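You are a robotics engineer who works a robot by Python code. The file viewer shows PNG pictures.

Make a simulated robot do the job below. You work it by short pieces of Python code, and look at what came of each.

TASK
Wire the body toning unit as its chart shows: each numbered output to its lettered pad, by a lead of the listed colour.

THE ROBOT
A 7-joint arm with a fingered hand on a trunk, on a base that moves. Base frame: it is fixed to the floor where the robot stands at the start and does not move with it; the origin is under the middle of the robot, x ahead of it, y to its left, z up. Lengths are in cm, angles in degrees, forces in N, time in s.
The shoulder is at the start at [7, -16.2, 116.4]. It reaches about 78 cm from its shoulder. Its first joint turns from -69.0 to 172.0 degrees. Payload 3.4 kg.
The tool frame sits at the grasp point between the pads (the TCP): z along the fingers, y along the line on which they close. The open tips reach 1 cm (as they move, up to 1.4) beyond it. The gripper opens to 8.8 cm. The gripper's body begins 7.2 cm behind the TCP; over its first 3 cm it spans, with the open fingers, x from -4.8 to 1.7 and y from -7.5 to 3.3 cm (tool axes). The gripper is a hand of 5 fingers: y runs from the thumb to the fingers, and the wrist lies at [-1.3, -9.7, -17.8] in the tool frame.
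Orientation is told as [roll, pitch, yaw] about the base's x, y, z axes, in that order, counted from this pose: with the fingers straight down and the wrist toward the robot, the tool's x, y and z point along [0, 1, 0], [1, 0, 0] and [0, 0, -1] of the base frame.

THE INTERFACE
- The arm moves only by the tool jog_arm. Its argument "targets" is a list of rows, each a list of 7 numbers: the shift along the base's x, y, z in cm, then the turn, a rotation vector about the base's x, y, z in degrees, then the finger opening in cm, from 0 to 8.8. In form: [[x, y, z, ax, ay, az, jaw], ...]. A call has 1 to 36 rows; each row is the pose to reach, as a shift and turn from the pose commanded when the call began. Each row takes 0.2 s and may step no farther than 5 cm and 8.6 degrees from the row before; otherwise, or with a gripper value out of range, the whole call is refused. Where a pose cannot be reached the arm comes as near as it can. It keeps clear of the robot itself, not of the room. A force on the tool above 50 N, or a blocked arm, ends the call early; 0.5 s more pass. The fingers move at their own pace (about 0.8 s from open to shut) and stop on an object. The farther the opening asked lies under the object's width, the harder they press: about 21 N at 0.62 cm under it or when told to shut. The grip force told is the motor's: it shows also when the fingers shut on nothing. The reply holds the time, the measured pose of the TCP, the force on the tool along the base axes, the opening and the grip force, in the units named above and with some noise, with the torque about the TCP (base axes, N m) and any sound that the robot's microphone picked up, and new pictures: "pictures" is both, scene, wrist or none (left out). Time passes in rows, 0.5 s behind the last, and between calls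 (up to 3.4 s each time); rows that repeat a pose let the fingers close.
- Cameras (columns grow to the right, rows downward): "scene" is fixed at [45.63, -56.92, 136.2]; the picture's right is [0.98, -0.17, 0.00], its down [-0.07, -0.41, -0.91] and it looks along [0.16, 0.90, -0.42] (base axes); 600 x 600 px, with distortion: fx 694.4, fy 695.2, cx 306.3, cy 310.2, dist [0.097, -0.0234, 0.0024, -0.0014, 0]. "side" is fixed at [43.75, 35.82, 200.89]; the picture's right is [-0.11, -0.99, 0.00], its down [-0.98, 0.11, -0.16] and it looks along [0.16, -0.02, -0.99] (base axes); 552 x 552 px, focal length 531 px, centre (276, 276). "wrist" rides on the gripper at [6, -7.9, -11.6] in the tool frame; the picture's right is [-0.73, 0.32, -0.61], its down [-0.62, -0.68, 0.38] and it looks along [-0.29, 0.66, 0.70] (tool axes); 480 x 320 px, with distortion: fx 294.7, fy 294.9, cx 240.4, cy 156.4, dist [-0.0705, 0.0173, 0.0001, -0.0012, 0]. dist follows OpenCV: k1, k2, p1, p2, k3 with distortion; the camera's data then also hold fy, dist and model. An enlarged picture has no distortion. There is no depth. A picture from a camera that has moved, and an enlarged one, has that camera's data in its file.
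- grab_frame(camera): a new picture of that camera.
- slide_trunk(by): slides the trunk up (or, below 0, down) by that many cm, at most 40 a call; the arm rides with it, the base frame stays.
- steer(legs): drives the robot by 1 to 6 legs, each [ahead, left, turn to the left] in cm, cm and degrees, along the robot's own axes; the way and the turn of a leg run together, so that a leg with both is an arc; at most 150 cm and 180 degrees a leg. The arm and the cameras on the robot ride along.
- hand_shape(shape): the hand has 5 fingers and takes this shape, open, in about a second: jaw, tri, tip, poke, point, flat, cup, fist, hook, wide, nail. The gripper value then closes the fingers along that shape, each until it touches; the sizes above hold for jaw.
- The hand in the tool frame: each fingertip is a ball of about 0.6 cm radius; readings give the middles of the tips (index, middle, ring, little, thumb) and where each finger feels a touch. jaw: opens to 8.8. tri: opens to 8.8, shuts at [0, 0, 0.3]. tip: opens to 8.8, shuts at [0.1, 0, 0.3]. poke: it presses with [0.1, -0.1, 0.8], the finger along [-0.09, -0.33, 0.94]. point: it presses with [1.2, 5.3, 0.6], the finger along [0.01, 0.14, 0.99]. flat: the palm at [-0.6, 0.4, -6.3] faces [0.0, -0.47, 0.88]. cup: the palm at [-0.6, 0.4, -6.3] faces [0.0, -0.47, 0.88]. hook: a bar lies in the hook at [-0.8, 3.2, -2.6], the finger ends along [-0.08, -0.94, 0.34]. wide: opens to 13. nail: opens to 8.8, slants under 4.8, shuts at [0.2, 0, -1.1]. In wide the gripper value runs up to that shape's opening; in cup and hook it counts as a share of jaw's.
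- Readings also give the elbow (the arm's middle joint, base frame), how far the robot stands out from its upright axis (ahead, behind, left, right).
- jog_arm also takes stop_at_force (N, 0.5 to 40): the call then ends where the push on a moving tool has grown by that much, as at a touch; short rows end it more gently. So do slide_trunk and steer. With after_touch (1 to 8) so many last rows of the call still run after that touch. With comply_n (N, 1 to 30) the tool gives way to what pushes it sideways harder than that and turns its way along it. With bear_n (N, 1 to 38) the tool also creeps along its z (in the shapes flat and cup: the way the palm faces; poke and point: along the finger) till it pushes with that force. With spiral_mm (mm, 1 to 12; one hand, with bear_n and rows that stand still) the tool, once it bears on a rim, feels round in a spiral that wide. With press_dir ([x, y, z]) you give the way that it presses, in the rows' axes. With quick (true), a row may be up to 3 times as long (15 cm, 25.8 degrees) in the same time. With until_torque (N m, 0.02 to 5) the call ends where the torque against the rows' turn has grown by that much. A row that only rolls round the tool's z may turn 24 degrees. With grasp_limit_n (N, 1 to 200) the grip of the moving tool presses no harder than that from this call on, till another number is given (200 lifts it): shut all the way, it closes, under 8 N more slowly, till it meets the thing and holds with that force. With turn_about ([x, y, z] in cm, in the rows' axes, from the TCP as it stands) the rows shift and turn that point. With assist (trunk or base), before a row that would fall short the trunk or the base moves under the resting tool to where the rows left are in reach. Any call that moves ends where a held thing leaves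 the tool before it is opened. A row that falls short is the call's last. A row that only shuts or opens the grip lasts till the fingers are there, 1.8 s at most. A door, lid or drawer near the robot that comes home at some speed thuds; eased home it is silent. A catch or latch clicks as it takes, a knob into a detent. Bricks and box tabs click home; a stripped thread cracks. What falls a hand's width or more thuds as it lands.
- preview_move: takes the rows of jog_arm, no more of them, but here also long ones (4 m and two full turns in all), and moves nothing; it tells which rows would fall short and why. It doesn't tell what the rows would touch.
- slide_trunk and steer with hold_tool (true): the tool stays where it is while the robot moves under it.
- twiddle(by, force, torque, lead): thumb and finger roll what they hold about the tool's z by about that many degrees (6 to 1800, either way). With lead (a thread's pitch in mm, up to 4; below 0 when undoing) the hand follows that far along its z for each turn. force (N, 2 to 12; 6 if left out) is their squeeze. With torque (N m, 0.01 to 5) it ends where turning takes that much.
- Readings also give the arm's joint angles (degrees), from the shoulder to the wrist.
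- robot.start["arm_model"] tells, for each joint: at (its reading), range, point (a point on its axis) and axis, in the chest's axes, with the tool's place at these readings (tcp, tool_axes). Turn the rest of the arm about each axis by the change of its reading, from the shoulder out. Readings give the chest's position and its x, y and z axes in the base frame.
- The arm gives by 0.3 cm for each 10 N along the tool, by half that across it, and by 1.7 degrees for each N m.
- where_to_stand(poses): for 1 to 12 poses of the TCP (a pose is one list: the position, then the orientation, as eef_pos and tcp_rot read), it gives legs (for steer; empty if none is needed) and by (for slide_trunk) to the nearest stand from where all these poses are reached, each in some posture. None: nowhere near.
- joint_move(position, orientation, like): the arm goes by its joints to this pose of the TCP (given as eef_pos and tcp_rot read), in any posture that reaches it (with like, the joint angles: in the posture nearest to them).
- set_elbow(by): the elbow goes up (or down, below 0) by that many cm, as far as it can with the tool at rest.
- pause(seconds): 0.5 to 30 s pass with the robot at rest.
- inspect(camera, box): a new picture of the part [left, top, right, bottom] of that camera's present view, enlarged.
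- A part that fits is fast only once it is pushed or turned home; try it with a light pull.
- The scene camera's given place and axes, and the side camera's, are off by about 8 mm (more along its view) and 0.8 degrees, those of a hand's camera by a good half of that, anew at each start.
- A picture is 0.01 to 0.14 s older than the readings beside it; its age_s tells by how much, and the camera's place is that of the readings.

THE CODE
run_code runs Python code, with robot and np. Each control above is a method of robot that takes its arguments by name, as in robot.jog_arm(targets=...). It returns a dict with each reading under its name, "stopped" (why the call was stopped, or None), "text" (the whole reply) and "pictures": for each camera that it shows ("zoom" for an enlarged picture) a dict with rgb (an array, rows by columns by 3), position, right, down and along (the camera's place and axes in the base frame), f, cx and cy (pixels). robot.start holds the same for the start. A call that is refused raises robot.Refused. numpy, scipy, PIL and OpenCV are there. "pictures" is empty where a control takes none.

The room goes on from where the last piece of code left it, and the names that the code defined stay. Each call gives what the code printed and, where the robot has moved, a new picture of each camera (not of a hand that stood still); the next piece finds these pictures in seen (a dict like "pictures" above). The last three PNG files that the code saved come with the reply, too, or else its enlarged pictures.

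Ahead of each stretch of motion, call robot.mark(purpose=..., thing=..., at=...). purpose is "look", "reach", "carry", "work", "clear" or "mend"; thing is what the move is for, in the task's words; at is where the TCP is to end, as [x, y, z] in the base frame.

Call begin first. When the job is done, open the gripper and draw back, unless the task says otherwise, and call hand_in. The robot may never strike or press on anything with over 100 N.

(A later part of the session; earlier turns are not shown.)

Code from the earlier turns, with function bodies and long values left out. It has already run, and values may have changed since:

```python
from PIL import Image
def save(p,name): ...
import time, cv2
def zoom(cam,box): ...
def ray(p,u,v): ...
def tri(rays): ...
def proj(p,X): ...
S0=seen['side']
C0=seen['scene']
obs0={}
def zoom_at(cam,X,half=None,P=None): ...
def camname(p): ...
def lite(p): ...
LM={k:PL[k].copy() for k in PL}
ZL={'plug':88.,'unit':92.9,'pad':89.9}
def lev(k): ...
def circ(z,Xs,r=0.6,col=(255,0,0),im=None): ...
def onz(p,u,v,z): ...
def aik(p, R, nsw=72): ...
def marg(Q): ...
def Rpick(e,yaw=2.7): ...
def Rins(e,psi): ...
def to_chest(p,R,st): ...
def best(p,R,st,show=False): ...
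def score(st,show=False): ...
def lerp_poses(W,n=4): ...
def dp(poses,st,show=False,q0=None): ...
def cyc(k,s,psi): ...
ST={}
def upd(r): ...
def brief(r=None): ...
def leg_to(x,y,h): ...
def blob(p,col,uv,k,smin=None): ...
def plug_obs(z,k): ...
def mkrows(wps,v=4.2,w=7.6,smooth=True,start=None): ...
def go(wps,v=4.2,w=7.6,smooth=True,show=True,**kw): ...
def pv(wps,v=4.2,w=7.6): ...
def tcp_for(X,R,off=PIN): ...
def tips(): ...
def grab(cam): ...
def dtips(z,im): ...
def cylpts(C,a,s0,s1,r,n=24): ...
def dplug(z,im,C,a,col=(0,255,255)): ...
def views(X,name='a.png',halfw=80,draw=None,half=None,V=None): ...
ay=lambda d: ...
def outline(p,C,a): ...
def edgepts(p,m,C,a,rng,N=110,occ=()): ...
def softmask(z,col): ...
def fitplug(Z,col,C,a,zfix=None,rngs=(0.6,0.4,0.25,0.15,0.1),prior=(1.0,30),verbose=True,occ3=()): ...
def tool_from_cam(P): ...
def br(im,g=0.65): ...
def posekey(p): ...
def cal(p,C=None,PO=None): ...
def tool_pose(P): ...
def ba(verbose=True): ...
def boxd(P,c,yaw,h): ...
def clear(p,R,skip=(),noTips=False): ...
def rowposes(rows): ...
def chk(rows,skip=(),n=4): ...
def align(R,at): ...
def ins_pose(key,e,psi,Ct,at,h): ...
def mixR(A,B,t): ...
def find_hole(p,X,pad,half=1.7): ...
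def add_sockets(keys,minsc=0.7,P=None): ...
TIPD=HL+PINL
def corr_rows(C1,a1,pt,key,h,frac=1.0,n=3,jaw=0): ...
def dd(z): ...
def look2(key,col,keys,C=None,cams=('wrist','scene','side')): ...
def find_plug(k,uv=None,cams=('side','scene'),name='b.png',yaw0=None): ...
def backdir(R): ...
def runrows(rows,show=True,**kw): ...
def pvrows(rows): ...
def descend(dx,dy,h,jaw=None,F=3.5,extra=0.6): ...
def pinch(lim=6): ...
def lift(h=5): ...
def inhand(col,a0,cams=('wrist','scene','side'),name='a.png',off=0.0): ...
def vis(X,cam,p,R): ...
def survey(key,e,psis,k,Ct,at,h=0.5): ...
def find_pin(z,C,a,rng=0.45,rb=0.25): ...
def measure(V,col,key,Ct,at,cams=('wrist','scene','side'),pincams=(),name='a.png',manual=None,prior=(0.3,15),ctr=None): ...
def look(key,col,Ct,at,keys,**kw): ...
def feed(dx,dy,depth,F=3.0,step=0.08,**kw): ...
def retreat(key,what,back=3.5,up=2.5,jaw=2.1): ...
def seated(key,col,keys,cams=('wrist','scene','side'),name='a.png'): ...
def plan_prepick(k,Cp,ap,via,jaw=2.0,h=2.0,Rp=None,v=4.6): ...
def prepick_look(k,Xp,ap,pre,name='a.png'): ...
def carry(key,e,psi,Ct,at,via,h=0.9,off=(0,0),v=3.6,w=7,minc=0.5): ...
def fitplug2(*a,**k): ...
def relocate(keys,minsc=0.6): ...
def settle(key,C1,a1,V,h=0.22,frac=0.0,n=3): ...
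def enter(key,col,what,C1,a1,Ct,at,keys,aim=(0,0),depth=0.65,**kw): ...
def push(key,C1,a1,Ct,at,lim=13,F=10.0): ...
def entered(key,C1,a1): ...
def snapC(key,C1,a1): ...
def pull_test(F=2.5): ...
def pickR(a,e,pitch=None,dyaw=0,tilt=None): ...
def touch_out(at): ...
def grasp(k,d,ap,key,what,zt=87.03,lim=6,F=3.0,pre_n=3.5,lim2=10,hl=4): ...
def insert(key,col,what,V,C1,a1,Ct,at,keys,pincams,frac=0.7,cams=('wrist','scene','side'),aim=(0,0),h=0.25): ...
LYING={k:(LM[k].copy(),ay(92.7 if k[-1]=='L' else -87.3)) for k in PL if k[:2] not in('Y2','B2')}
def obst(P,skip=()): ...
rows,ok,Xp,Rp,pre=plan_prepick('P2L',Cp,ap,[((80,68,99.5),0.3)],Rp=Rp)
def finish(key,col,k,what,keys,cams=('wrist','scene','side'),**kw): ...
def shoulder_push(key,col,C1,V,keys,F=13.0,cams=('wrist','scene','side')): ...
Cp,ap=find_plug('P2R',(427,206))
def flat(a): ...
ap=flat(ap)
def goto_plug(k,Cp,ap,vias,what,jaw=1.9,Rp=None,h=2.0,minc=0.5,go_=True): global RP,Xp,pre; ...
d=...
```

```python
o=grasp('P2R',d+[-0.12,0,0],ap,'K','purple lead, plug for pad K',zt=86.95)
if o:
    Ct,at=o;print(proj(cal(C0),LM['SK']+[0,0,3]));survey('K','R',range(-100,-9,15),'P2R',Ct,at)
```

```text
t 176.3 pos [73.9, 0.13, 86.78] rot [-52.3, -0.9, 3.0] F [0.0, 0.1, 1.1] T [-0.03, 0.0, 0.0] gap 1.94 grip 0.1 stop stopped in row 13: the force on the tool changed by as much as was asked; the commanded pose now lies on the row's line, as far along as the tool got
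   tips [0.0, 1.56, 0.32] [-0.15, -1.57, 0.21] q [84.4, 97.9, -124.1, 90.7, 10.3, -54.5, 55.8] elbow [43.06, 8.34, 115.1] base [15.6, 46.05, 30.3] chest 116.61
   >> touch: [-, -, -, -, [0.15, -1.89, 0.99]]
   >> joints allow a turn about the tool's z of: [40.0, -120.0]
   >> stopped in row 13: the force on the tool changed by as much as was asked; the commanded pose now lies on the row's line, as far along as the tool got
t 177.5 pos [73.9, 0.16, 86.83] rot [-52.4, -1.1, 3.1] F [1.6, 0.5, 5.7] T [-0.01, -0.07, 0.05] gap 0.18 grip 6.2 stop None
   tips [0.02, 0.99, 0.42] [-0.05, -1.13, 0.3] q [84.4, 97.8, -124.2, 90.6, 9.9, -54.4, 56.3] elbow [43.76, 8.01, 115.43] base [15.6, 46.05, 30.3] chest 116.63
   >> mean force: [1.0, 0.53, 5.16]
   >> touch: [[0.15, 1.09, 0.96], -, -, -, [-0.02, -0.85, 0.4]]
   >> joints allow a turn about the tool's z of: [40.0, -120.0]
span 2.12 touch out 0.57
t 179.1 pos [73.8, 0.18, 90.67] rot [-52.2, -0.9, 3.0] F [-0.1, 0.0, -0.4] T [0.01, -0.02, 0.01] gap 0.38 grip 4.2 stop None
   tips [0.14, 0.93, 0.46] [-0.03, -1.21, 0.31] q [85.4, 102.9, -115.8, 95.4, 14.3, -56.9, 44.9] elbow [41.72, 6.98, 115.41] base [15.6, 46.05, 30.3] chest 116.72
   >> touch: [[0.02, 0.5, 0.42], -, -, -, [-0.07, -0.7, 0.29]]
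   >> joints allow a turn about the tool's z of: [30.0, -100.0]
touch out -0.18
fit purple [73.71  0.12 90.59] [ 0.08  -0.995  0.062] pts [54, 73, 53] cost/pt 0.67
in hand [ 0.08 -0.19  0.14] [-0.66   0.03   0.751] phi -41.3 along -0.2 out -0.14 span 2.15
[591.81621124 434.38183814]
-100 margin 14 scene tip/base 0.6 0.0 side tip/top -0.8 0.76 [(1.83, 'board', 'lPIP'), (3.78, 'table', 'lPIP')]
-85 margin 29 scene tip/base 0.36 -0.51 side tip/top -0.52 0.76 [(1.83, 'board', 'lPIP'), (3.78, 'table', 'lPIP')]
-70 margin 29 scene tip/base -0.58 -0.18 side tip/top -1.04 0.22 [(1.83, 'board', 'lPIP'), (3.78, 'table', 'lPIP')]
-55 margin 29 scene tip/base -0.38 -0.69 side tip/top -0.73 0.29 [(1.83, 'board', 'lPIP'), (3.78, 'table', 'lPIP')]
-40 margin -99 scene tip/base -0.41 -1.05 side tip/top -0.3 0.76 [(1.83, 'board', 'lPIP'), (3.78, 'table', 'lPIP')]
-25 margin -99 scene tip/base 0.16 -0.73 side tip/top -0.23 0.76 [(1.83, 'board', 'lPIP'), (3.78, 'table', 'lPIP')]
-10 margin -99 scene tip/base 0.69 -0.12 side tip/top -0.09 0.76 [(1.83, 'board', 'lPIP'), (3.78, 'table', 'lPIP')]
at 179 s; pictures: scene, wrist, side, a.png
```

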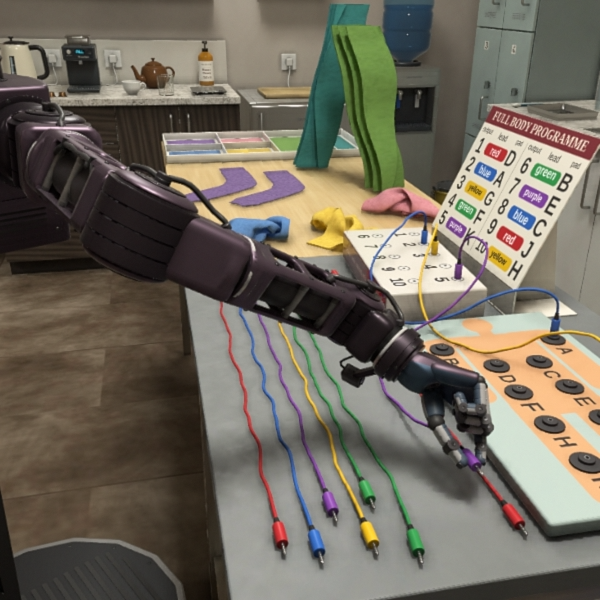

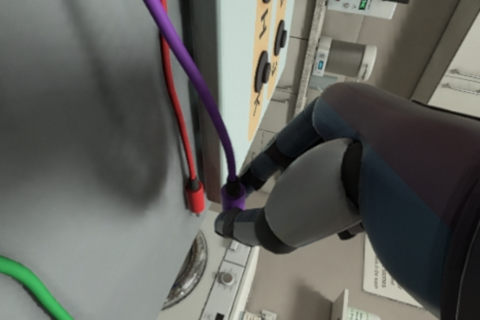

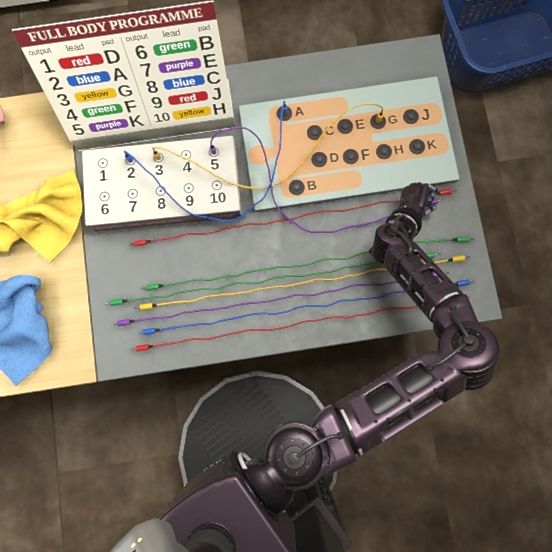

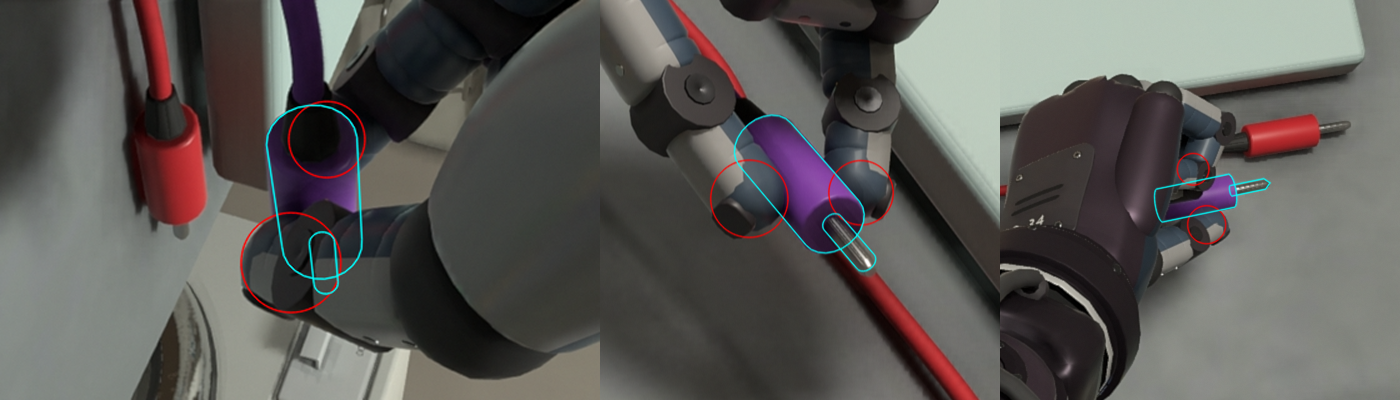

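```python
if carry('K','R',-88,Ct,at,[((77,0.5,95.5),0.3)]):
    print('touch out',touch_out(at))
    V,C1,a1,Ct,at=look('K','purple',Ct,at,['K','H','J'],pincams=('scene',))
```

```text
clearance [(3.72, 'board', 'iTip', 0), (4.23, 'table', 'tTip', 0), (4.48, 'R2R', 'iTip', 0), (5.92, 'padH', 'tTip', 20)]
21 rows ok
t 184.2 pos [87.5, 0.38, 92.69] rot [41.3, 2.0, -87.9] F [0.7, 0.3, 0.3] T [0.0, 0.0, 0.03] gap 0.24 grip 4.8 stop None
   tips [0.11, 0.87, 0.49] [-0.05, -1.12, 0.27] q [88.5, 84.1, -116.5, 56.7, 48.2, -41.4, 139.4] elbow [50.03, 12.16, 115.32] base [15.6, 46.05, 30.3] chest 116.72
   >> touch: [[0.03, 0.43, 0.52], -, -, -, [-0.03, -0.64, 0.32]]
   >> joints allow a turn about the tool's z of: [40.0, -40.0]
touch out 0.01
K 0.31 [0.56 0.18]; J 0.84 [-0.08 -0.13]; 
wrist offset [ 0.09 -0.06  0.09 -0.01 -0.02  0.  ] cost 0.7
fit pts [66, 13, 44] cost 10.8 wrist shift [0.04 0.05 0.  ] tip sd [0.045 0.086 0.05 ]
fit pts [65, 3, 28] cost 22.7 wrist shift [ 0.15 -0.04  0.1 ] tip sd [0.025 0.044 0.057]
tool [87.5   0.29 92.72] in hand [ 0.09 -0.16  0.13] [-0.675  0.036  0.737] phi -42.5 along/out -0.22 -0.13 
   tilt 1.3 TIP-hole [ 0.04 -0.05  0.73] centre-hole [ 0.1  -0.04  3.42] {'scene': 2.68}
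at 184 s; pictures: scene, wrist, side, a.png
```

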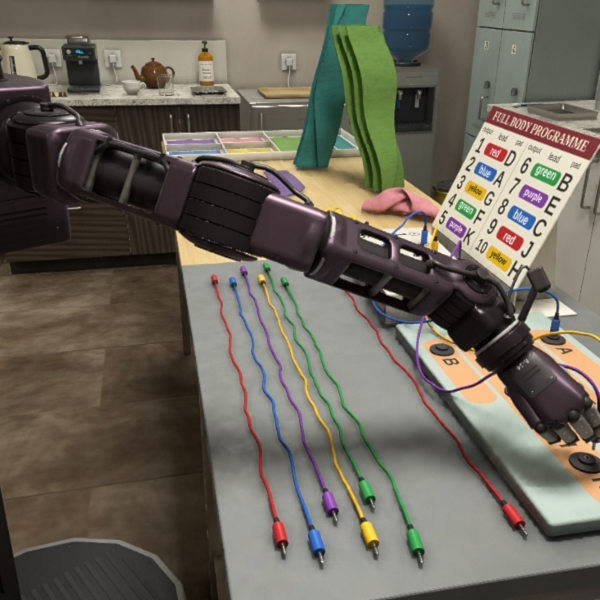

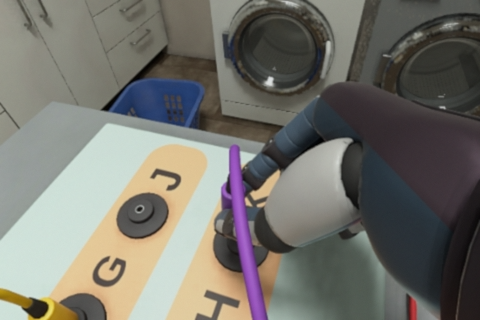

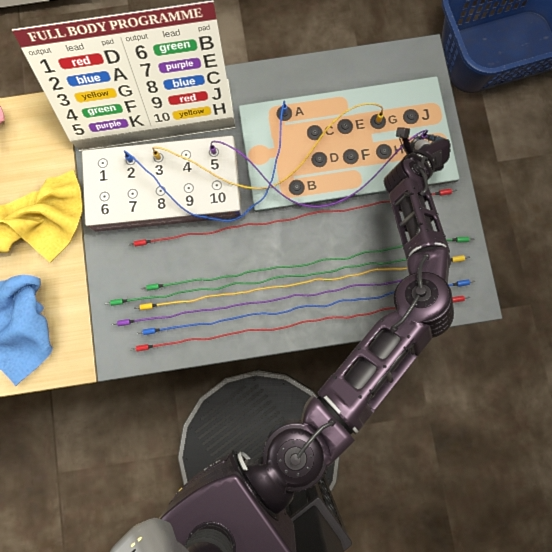

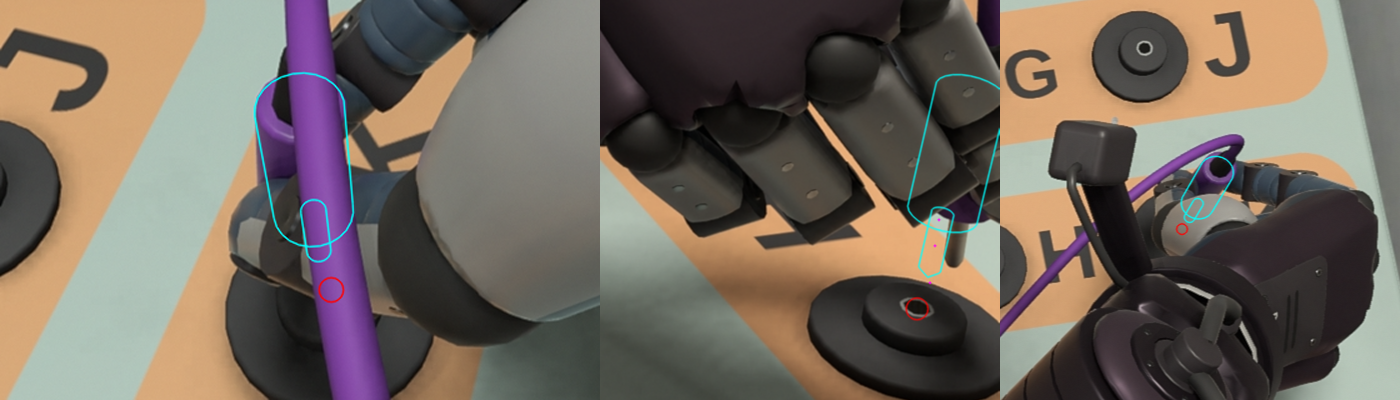

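```python
CROP={}
def views(X,name='a.png',halfw=80,draw=None,half=None,V=None):
    out={};ims=[]
    for cam in ('wrist','scene','side'):
        if V is None:
            P=grab(cam);z=zoom_at(cam,X,halfw if cam=='wrist' else half,P=cal(P))
        else:z=V[cam]
        out[cam]=z
        if not name:continue
        im=np.ascontiguousarray(z['rgb'].copy())
        if draw:im=draw(z,im)
        if cam=='wrist':im=cv2.resize(im,(600,400),interpolation=cv2.INTER_CUBIC)
        else:
            c=np.round(np.clip(proj(cal(z),X),200,im.shape[0]-200)).astype(int)-200;CROP[cam]=c;im=im[c[1]:c[1]+400,c[0]:c[0]+400]
        ims.append(im)
    if name:Image.fromarray(np.hstack(ims)).save(name)
    return out
def px(cam,u,v):
    if cam=='wrist':return (np.array([u,v])+.5)/1.25-.5
    return np.array([u-(600 if cam=='scene' else 1000),v])+CROP[cam]
views(C1+a1,V=V,name='b.png')
man={'scene':dict(base=px('scene',957.5,236),mid=px('scene',955.5,254),tip=px('scene',954,268))}
pt,Rt=tool_pose(V['wrist'])
C1,a1,Ct,at=measure(V,'purple','K',o[0],o[1],manual=man)
z=zoom_at('side',C1,half=16,P=cal(S0));Image.fromarray(dplug(z,np.ascontiguousarray(br(z['rgb'])),C1,a1)).save('b.png')
```

```text
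fit pts [66, 13, 44] cost 10.8 wrist shift [0.04 0.05 0.  ] tip sd [0.045 0.086 0.05 ]
fit pts [58, 9, 47] cost 9.0 wrist shift [ 0.05  0.08 -0.04] tip sd [0.027 0.041 0.025]
tool [87.5   0.29 92.72] in hand [ 0.22 -0.18  0.05] [-0.61   0.067  0.79 ] phi -37.7 along/out -0.38 -0.06 
   tilt 4.0 TIP-hole [ 0.41 -0.21  1.02] centre-hole [ 0.24 -0.13  3.7 ] {'scene': 0}
at 184 s; pictures: a.png, b.png
```

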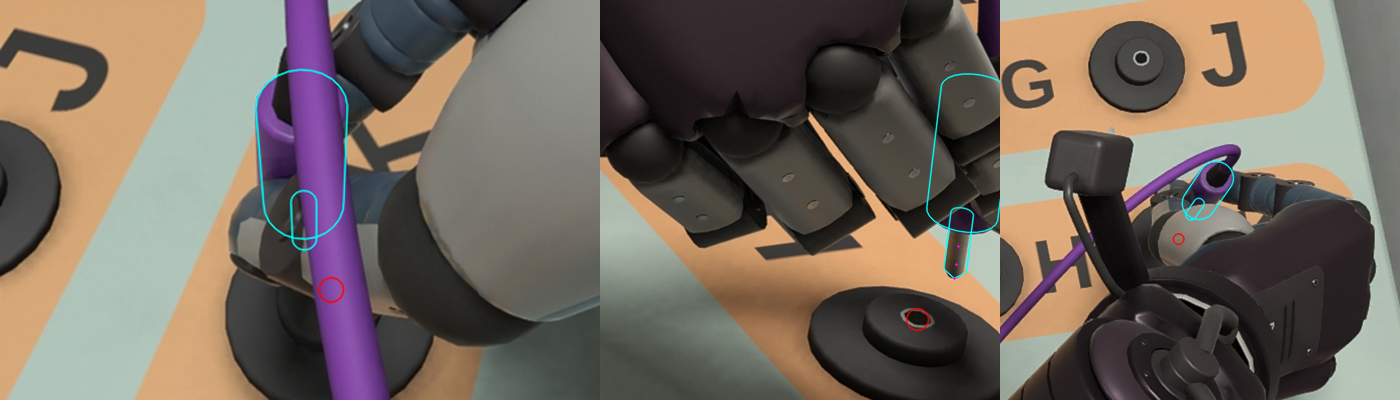

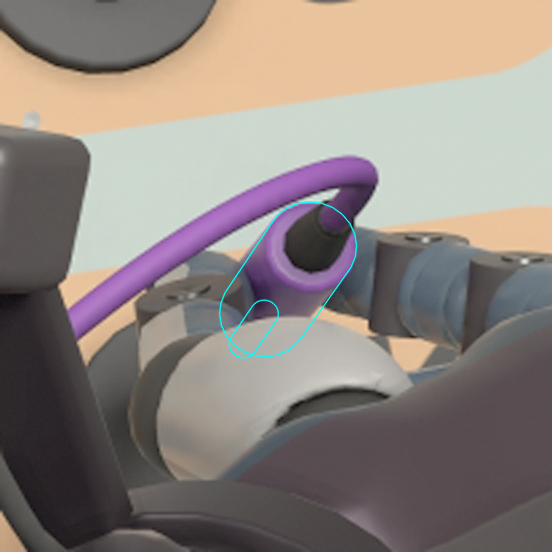

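```python
def measure(V,col,key,Ct,at,cams=('wrist','scene','side'),pincams=(),name='a.png',manual=None,prior=(0.3,15),ctr=None):
    pt,Rt=tool_pose(V['wrist']);Z={c:V[c] for c in cams};tight=np.max(prior[0])<0.2;Cs,as_=pt+Rt@Ct,Rt@at
    C1,a1,sh=fitplug2(Z,col,Cs,as_,rngs=(0.25,0.15) if tight else (0.5,0.3,0.15),prior=prior)
    pins={}
    for c in pincams:
        if manual and c in manual:continue
        cand=[find_pin(V[c],C1+(sh if c=='wrist' else 0),a1),find_pin(V[c],Cs,as_,rng=0.45 if tight else 0.7,rb=0.3 if tight else 0.5)]
        b=max(cand,key=lambda q:q['score'])
        if b['score']>2.8:pins[c]=b
        else:print('weak pin',c,b['score'])
    pins.update(manual or {})
    if pins:
        C1,a1,sh=fitplug2(Z,col,Cs if tight else C1,as_ if tight else a1,pins,rngs=(0.3,0.15,0.1),prior=prior)
    Ct,at=Rt.T@(C1+sh-pt),Rt.T@a1;S=LM['S'+key];d=C1+a1*TIPD-S
    F=np.array(ST['r']['fingertips']);M=(F[0]+F[4])/2;n=np.cross([0,1,0],at);n*=np.sign(n[2])
    print('in hand',Ct.round(2),at.round(3),'phi',np.degrees(np.arctan2(at[0],at[2])).round(1),'along/out',round((Ct-M)@at,2),round((Ct-M)@n,2),'\n   tilt',np.degrees(np.arccos(-a1[2])).round(1),'TIP-hole',d.round(2),'centre-hole',(C1-S).round(2),{c:round(q.get('score',0),2) for c,q in pins.items()})
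    def dr(z,im):
        c=camname(z);circ(z,[S],0.2,im=im);dplug(z,im,C1+(sh if c=='wrist' else 0),a1)
        for k in ('base','mid','tip'):
            if c in pins and k in pins[c]:cv2.circle(im,tuple(int(round(x)) for x in pins[c][k]),1,(255,0,255),-1)
        return im
    views(C1+a1*1.0,V=V,name=name,draw=dr)
    return C1,a1,Ct,at
def push(key,C1,a1,Ct,at,lim=13,F=12.5,lean=0.6):
    S=LM['S'+key];Fi=np.array(ST['r']['fingertips']);M=(Fi[0]+Fi[4])/2;n=np.cross([0,1,0],at);n*=np.sign(n[2]);out=float(np.clip((Ct-M)@n,-0.2,0.3))
    f=S-C1+ST['R']@n*out*lean;D=C1[2]-S[2]-1.33+0.9;N=int(np.ceil(D/0.16));print('lean',f[:2].round(2),'depth',round(D,2))
    r=runrows([[f[0]*min(1,i/3),f[1]*min(1,i/3),-D*i/N,0,0,0,0] for i in range(1,N+1)],stop_at_force=F,grasp_limit_n=lim)
    return 'snap' in r['text']
settle('K',C1,a1,V,h=0.25,frac=0.5)
V,C1,a1,Ct,at=look('K','purple',Ct,at,['J'],pincams=('scene',),prior=(0.12,2.5))
```

```text
t 185.4 pos [87.08, 0.39, 91.91] rot [39.4, 3.0, -88.2] F [0.1, -0.4, 0.1] T [0.02, -0.04, -0.01] gap 0.35 grip 4.2 stop None
   tips [0.11, 0.87, 0.49] [0.09, -1.13, 0.29] q [87.9, 83.8, -116.4, 56.1, 51.4, -41.7, 136.6] elbow [49.68, 12.56, 115.38] base [15.6, 46.05, 30.3] chest 116.72
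   >> touch: [[0.14, 0.7, 0.37], -, -, -, [0.02, -0.66, 0.27]]
   >> joints allow a turn about the tool's z of: [30.0, -40.0]
J 0.83 [-0.04 -0.01]; 
wrist offset [ 0.03  0.01  0.01  0.   -0.01  0.  ] cost 0.1
fit pts [60, 8, 47] cost 13.4 wrist shift [ 0.05  0.07 -0.  ] tip sd [0.093 0.112 0.058]
fit pts [52, 5, 45] cost 9.4 wrist shift [0.05 0.07 0.01] tip sd [0.028 0.041 0.043]
in hand [ 0.19 -0.14  0.05] [-0.622  0.026  0.783] phi -38.5 along/out -0.32 -0.14 
   tilt 1.5 TIP-hole [-0.11 -0.    0.24] centre-hole [-0.14 -0.06  2.93] {'scene': 6.17}
at 185 s; pictures: scene, wrist, side, a.png
```

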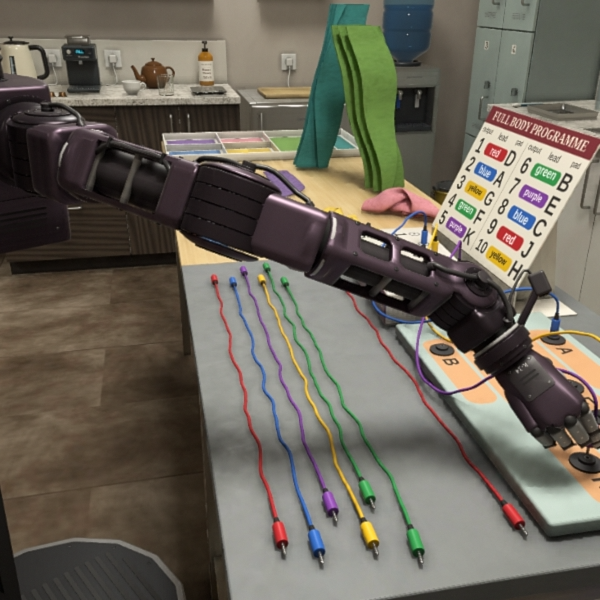

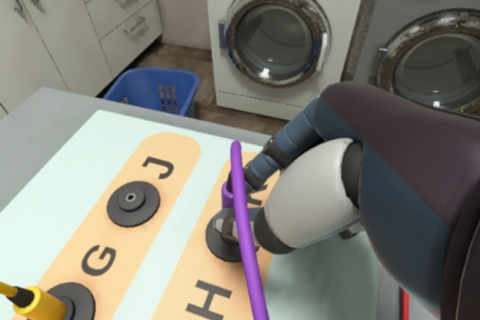

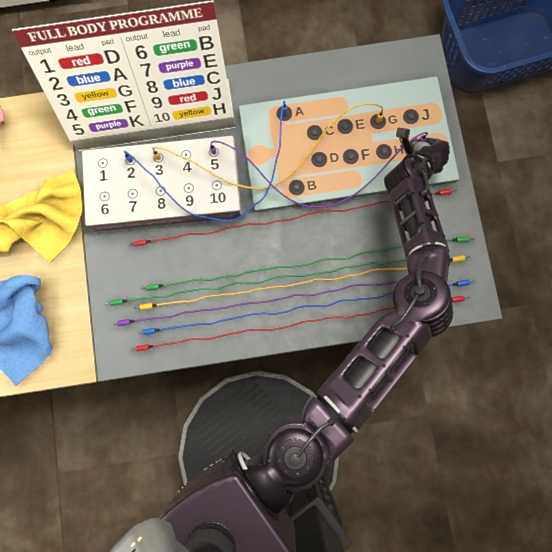

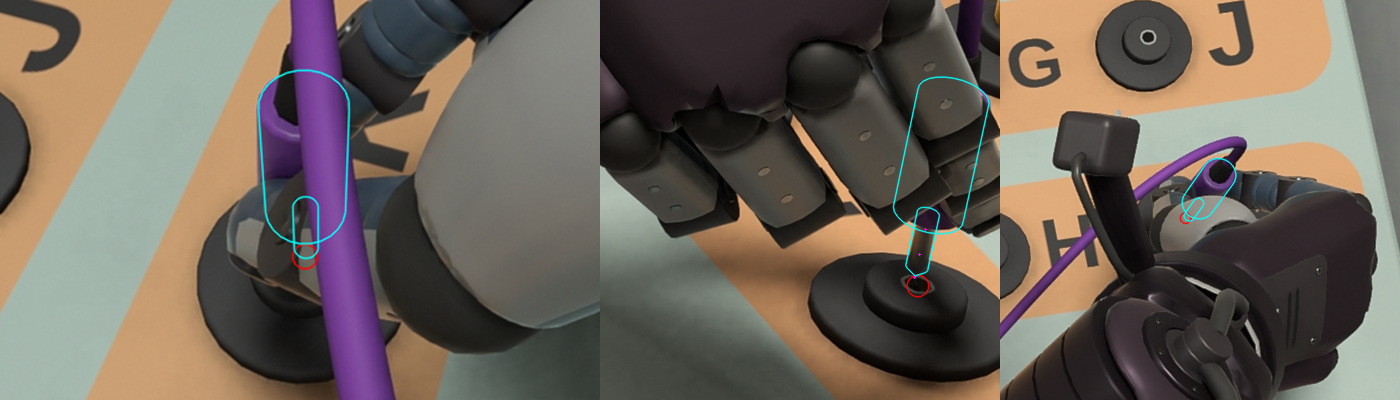

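```python
def go_in(key,col,k,what,C1,a1,Ct,at,keys,cams=('wrist','scene','side'),aim=(0,0)):
    V,C1,a1,Ct,at=enter(key,col,what,C1,a1,Ct,at,keys,aim=aim,cams=cams,name='b.png',prior=(0.15,3))
    if not entered(key,C1,a1):print('NOT ENTERED');return False,(V,C1,a1,Ct,at)
    sn=push(key,snapC(key,C1,a1),a1,Ct,at);print('SNAP',sn)
    S=LM['S'+key];V=views(S+[0,0,1.5],name=None);relocate(keys);pt,Rt=tool_pose(V['wrist'])
    C0_=np.r_[S[:2],max(S[2]+1.33,(pt+Rt@(Ct-at*0.2))[2])]
    C1,a1,Ct,at=measure(V,col,key,Rt.T@(C0_-pt),Rt.T@np.array([0,0,-1.]),cams,name='c.png',prior=(np.array([.05,.05,.4]),4))
    return sn and C1[2]-S[2]<1.45,(V,C1,a1,Ct,at)
sn,(V,C1,a1,Ct,at)=go_in('K','purple','P2','purple lead, plug into pad K',C1,a1,Ct,at,['J'])
if sn:print(finish('K','purple','P2','purple lead, plug in pad K',['J','H'],back=3.5,up=2.5))
```

```text
t 187.8 pos [86.81, 0.49, 91.65] rot [39.4, 3.0, -88.2] F [0.7, -0.7, 0.5] T [-0.03, -0.02, 0.0] gap 0.51 grip 6.6 stop stopped in row 9: the force on the tool changed by as much as was asked; the commanded pose now lies on the row's line, as far along as the tool got
   tips [-0.05, 0.91, 0.36] [-0.05, -1.13, 0.25] q [87.1, 83.5, -116.5, 55.7, 51.5, -41.1, 137.3] elbow [49.96, 12.66, 114.9] base [15.6, 46.05, 30.3] chest 116.72
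   >> touch: [[0.04, 0.59, 0.44], -, -, -, [-0.03, -0.6, 0.16]]
   >> joints allow a turn about the tool's z of: [30.0, -50.0]
   >> stopped in row 9: the force on the tool changed by as much as was asked; the commanded pose now lies on the row's line, as far along as the tool got
J 0.84 [-0.03 -0.1 ]; 
wrist offset [ 0.05 -0.06  0.06 -0.01 -0.01 -0.  ] cost 0.4
fit pts [29, 13, 24] cost 5.5 wrist shift [ 0.05  0.05 -0.02] tip sd [0.088 0.126 0.036]
in hand [ 0.18 -0.15 -0.02] [-0.588 -0.03   0.808] phi -36.1 along/out -0.4 -0.0 
   tilt 5.6 TIP-hole [-0.07  0.21  0.05] centre-hole [-0.22 -0.01  2.73] {}
NOT ENTERED
at 188 s; pictures: scene, wrist, side, b.png
```

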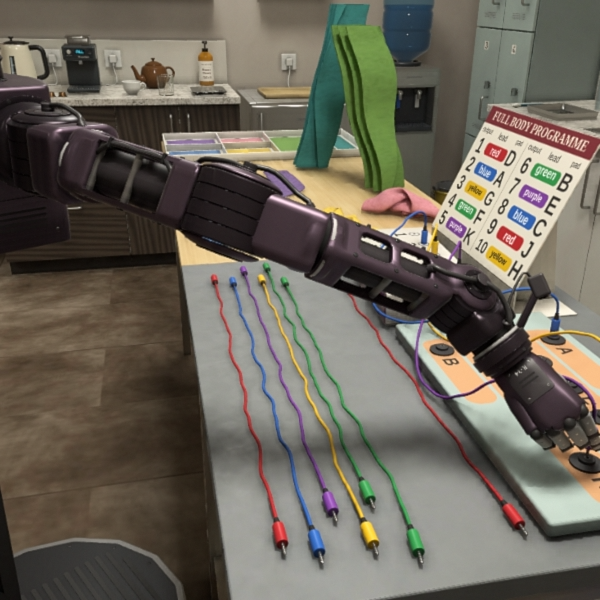

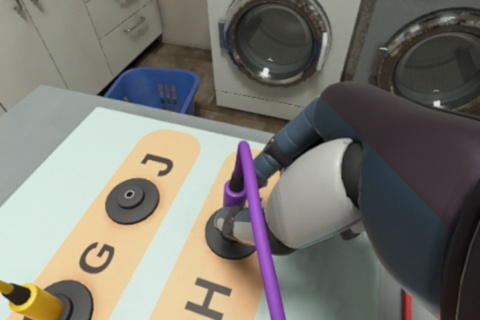

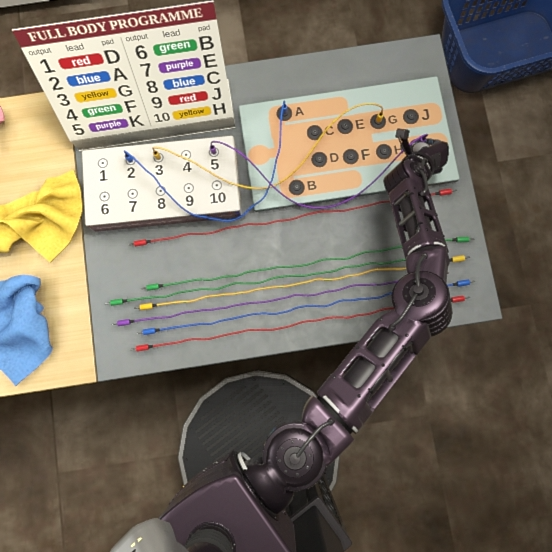

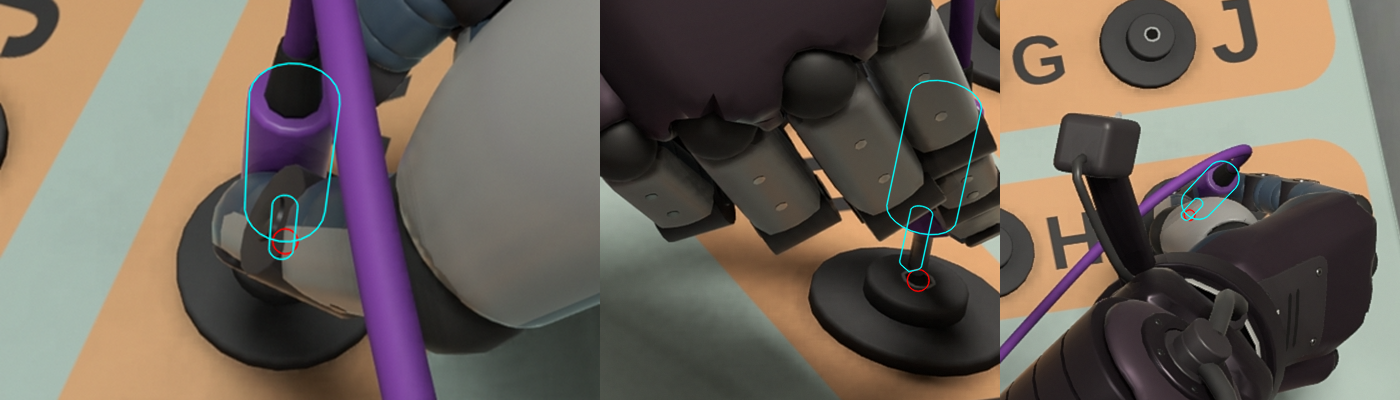

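```python
def tipview(key,half=10,name='a.png',cam='scene'):
    S=LM['S'+key];z=zoom_at(cam,S+[0,0,0.4],half=half if cam!='wrist' else 40,P=cal(grab(cam)));p=cal(z);im=np.ascontiguousarray(br(z['rgb'],0.5))
    t=np.linspace(0,2*np.pi,40)
    for rr in (0.2,0.5):cv2.polylines(im,[(proj(p,S+rr*np.c_[np.cos(t),np.sin(t),0*t])*16).astype(np.int32)],True,(0,255,255),1,cv2.LINE_AA,4)
    for v,c in (([.7,0,0],(255,0,0)),([0,.7,0],(0,255,0))):cv2.line(im,tuple(proj(p,S+np.array(v)*0.75).round().astype(int)),tuple(proj(p,S+np.array(v)*1.3).round().astype(int)),c,1)
    Image.fromarray(im).save(name);print('hole px',proj(p,S).round(1));return z
zt_=tipview('K')
```

```text
hole px [301.4 351.5]
at 188 s; pictures: a.png
```

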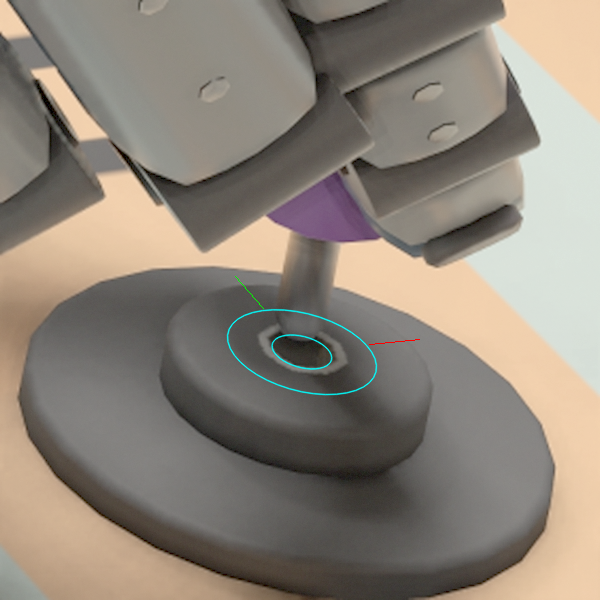

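```python
runrows([[-0.04,-0.08,0.05,0,0,0,0],[-0.08,-0.16,0.03,0,0,0,0]]+[[-0.08,-0.16,-0.08*i,0,0,0,0] for i in range(1,10)],stop_at_force=3.0)
V,C1,a1,Ct,at=look('K','purple',Ct,at,['J'],prior=(0.15,3),name='b.png')
zt_=tipview('K')
```

```text
t 190.3 pos [86.91, 0.2, 91.34] rot [39.4, 3.0, -88.1] F [0.1, 0.9, 0.2] T [0.0, 0.02, 0.01] gap 0.47 grip 10.3 stop stopped in row 10: the force on the tool changed by as much as was asked; the commanded pose now lies on the row's line, as far along as the tool got
   tips [0.18, 0.88, 0.44] [-0.05, -1.13, 0.25] q [86.0, 83.0, -116.7, 54.5, 52.3, -39.9, 137.3] elbow [50.48, 12.72, 114.97] base [15.6, 46.05, 30.3] chest 116.71
   >> touch: [[0.13, 0.53, 0.39], -, -, -, [-0.02, -0.72, 0.27]]
   >> joints allow a turn about the tool's z of: [30.0, -40.0]
   >> stopped in row 10: the force on the tool changed by as much as was asked; the commanded pose now lies on the row's line, as far along as the tool got
J 0.83 [0.  0.1]; 
wrist offset [-0.03  0.07 -0.05  0.01  0.01  0.  ] cost 0.3
fit pts [27, 12, 37] cost 4.5 wrist shift [ 0.02  0.04 -0.02] tip sd [0.088 0.113 0.033]
in hand [ 0.21 -0.14  0.03] [-0.627 -0.024  0.779] phi -38.8 along/out -0.33 -0.09 
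   tilt 4.2 TIP-hole [-0.17  0.01 -0.32] centre-hole [-0.19 -0.19  2.36] {}
hole px [301.4 351.5]
at 190 s; pictures: scene, wrist, side, b.png, a.png
```

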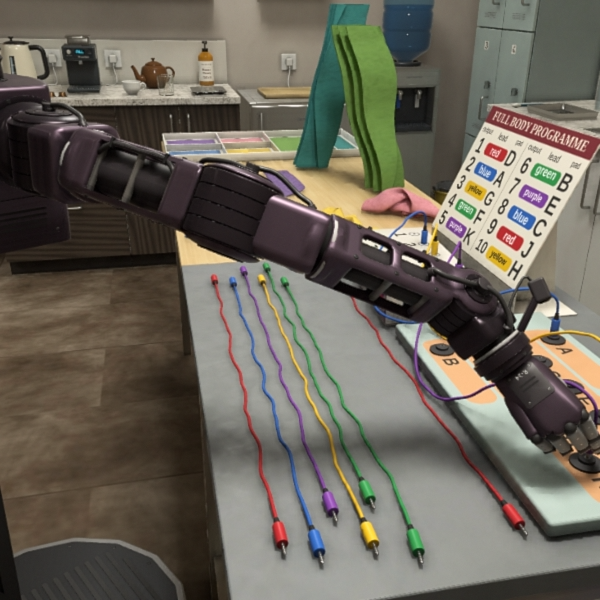

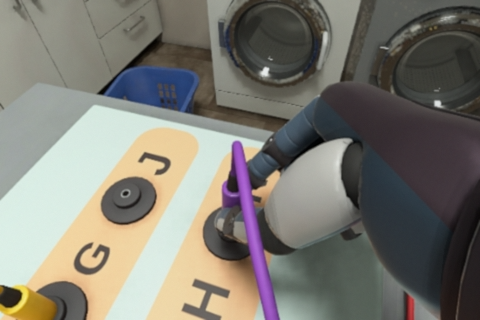

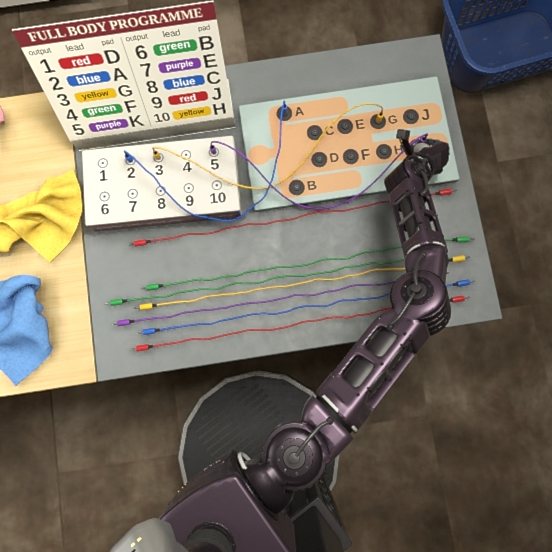

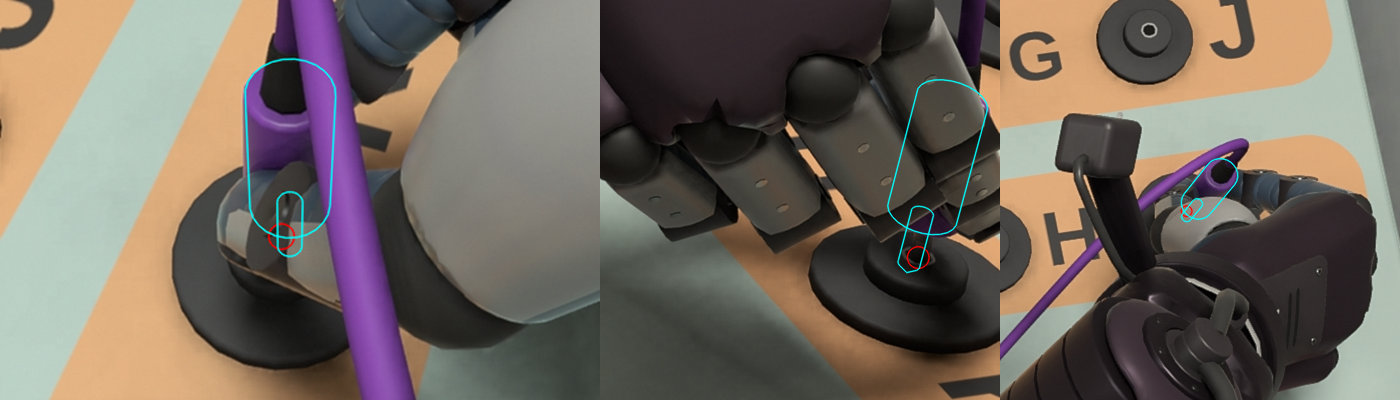

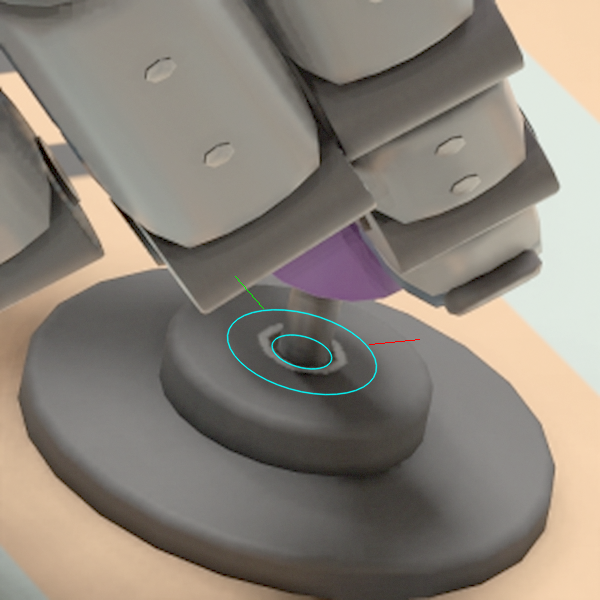

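```python
def home(key,col,C1,a1,Ct,at,keys,cams=('wrist','scene','side')):
    sn=push(key,snapC(key,C1,a1),a1,Ct,at);print('SNAP',sn)
    S=LM['S'+key];V=views(S+[0,0,1.5],name=None);relocate(keys);pt,Rt=tool_pose(V['wrist'])
    C0_=np.r_[S[:2],max(S[2]+1.33,(pt+Rt@(Ct-at*0.2))[2])]
    C1,a1,Ct,at=measure(V,col,key,Rt.T@(C0_-pt),Rt.T@np.array([0,0,-1.]),cams,name='b.png',prior=(np.array([.05,.05,.4]),4))
    return sn and C1[2]-S[2]<1.45,(V,C1,a1,Ct,at)
sn,(V,C1,a1,Ct,at)=home('K','purple',C1,a1,Ct,at,['J'])
if sn:print(finish('K','purple','P2','purple lead, plug in pad K',['J','H'],back=3.5,up=2.5))
```

```text
lean [0.07 0.19] depth 1.93
t 193.5 pos [87.05, 0.4, 90.15] rot [40.1, 2.9, -88.1] F [-0.3, -0.2, 4.3] T [-0.06, -0.06, -0.02] gap 0.27 grip 12.6 stop stopped in row 13: the force on the tool changed by as much as was asked; the commanded pose now lies on the row's line, as far along as the tool got
   tips [0.1, 0.79, 0.38] [0.18, -0.99, 0.28] q [83.1, 81.6, -117.0, 53.2, 51.9, -37.9, 140.7] elbow [50.72, 13.17, 114.43] base [15.59, 46.05, 30.3] chest 116.73
   >> touch: [[0.16, 0.62, 0.39], -, -, -, [0.11, -0.73, 0.26]]
   >> joints allow a turn about the tool's z of: [30.0, -40.0]
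   >> heard: snap
   >> stopped in row 13: the force on the tool changed by as much as was asked; the commanded pose now lies on the row's line, as far along as the tool got
SNAP True
J 0.83 [ 0.02 -0.  ]; 
wrist offset [-0.01 -0.01 -0.   -0.    0.   -0.  ] cost 0.0
fit pts [73, 10, 51] cost 16.3 wrist shift [ 0.04  0.01 -0.  ] tip sd [0.06  0.095 0.042]
in hand [ 0.3  -0.15  0.05] [-0.627 -0.014  0.779] phi -38.8 along/out -0.32 -0.05 
   tilt 3.8 TIP-hole [ 0.05  0.16 -1.43] centre-hole [-0.   -0.01  1.26] {}
pull: F [1.0, -0.6, 0.9] pos [87.17, 0.54, 90.21] stopped in row 4:  []
J 0.83 [-0.03 -0.11]; 
wrist offset [ 0.05 -0.06  0.06 -0.01 -0.01 -0.  ] cost 0.4
fit pts [85, 44, 54] cost 18.7 wrist shift [ 0.01 -0.01 -0.03] tip sd [0.026 0.037 0.02 ]
SEATED? K centre-hole [-0.02 -0.01  1.24] tilt 2.2
True
at 197 s; pictures: scene, wrist, side, b.png, c.png
```

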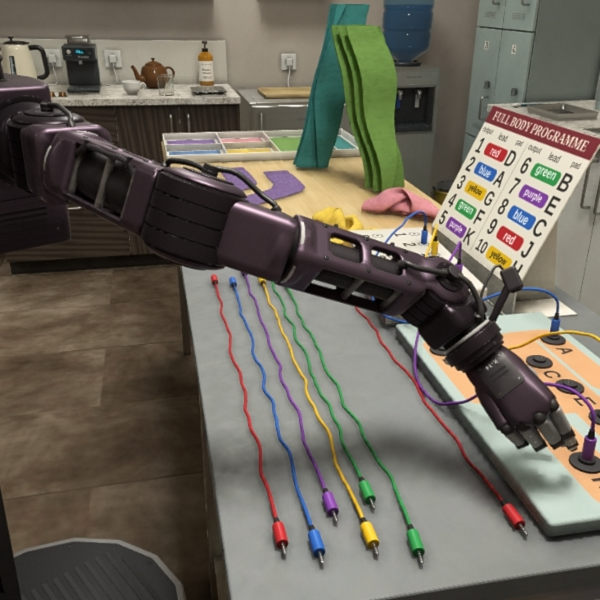

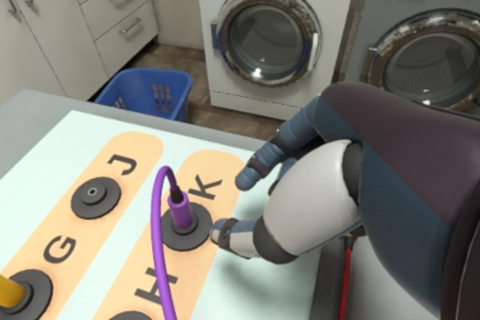

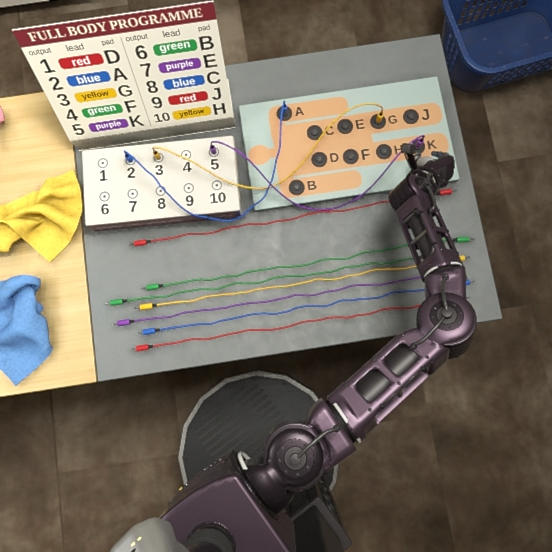

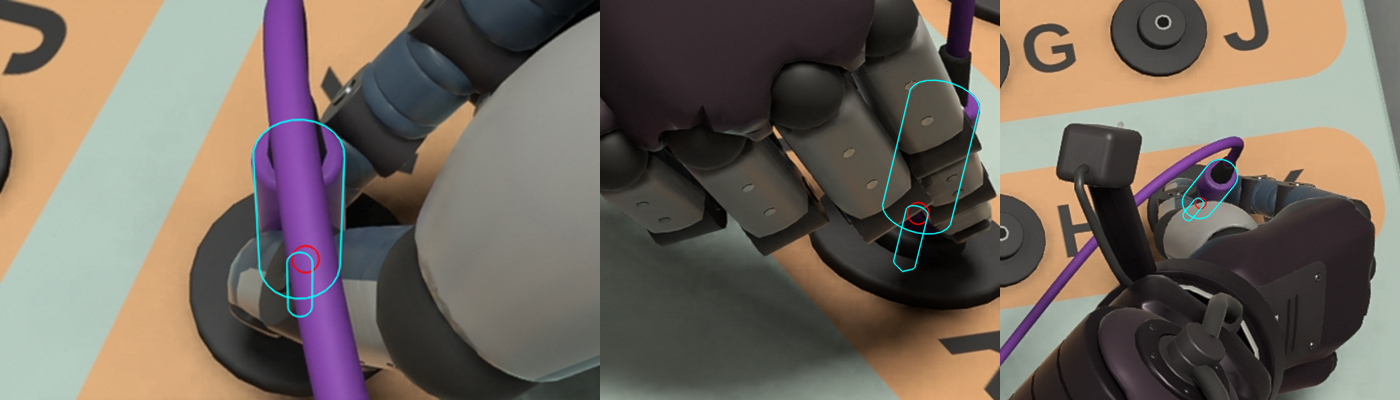

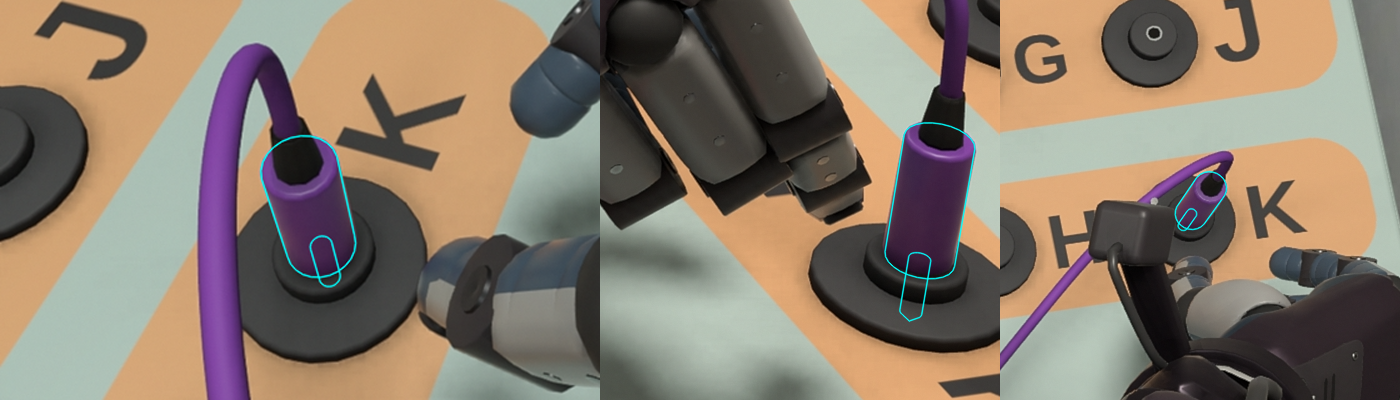

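```python
zs,zc=obs0['R2R'][0][0],obs0['R2R'][1][0]
print('top corner',tri([ray(cal(zs),356,199),ray(cal(zc),490,374)]))
print('bottom corner',onz(zc,490,446,86.17).round(2),'bottom edge',onz(zc,330,262,86.17).round(2),onz(zc,140,8,86.17).round(2))
for zt_h in (88.0,):print('top edge (side)',onz(zs,340,207,zt_h).round(2),onz(zs,5,254,zt_h).round(2))
Cp,ap=find_plug('R2R');ap=flat(ap)
z=zoom('side',[230,120,470,240]);save(z,'a.png')
```

```text
top corner (array([78.88168802, -7.63662349, 88.22162435]), [0.03910438100594128, 0.039104381005959615])
bottom corner [79.43 -7.14 86.17] bottom edge [78.85 -2.37 86.17] [78.52  5.12 86.17]
top edge (side) [78.75 -7.1  88.  ] [78.36  5.41 88.  ]
fit red [76.77 -4.62 86.78] [ 0.049 -0.999  0.006] pts [100, 105] cost/pt 0.62
R2R [76.77 -4.62 86.78] yaw -87.2 was [76.67 -4.66 86.92]
at 197 s; pictures: b.png, a.png
```

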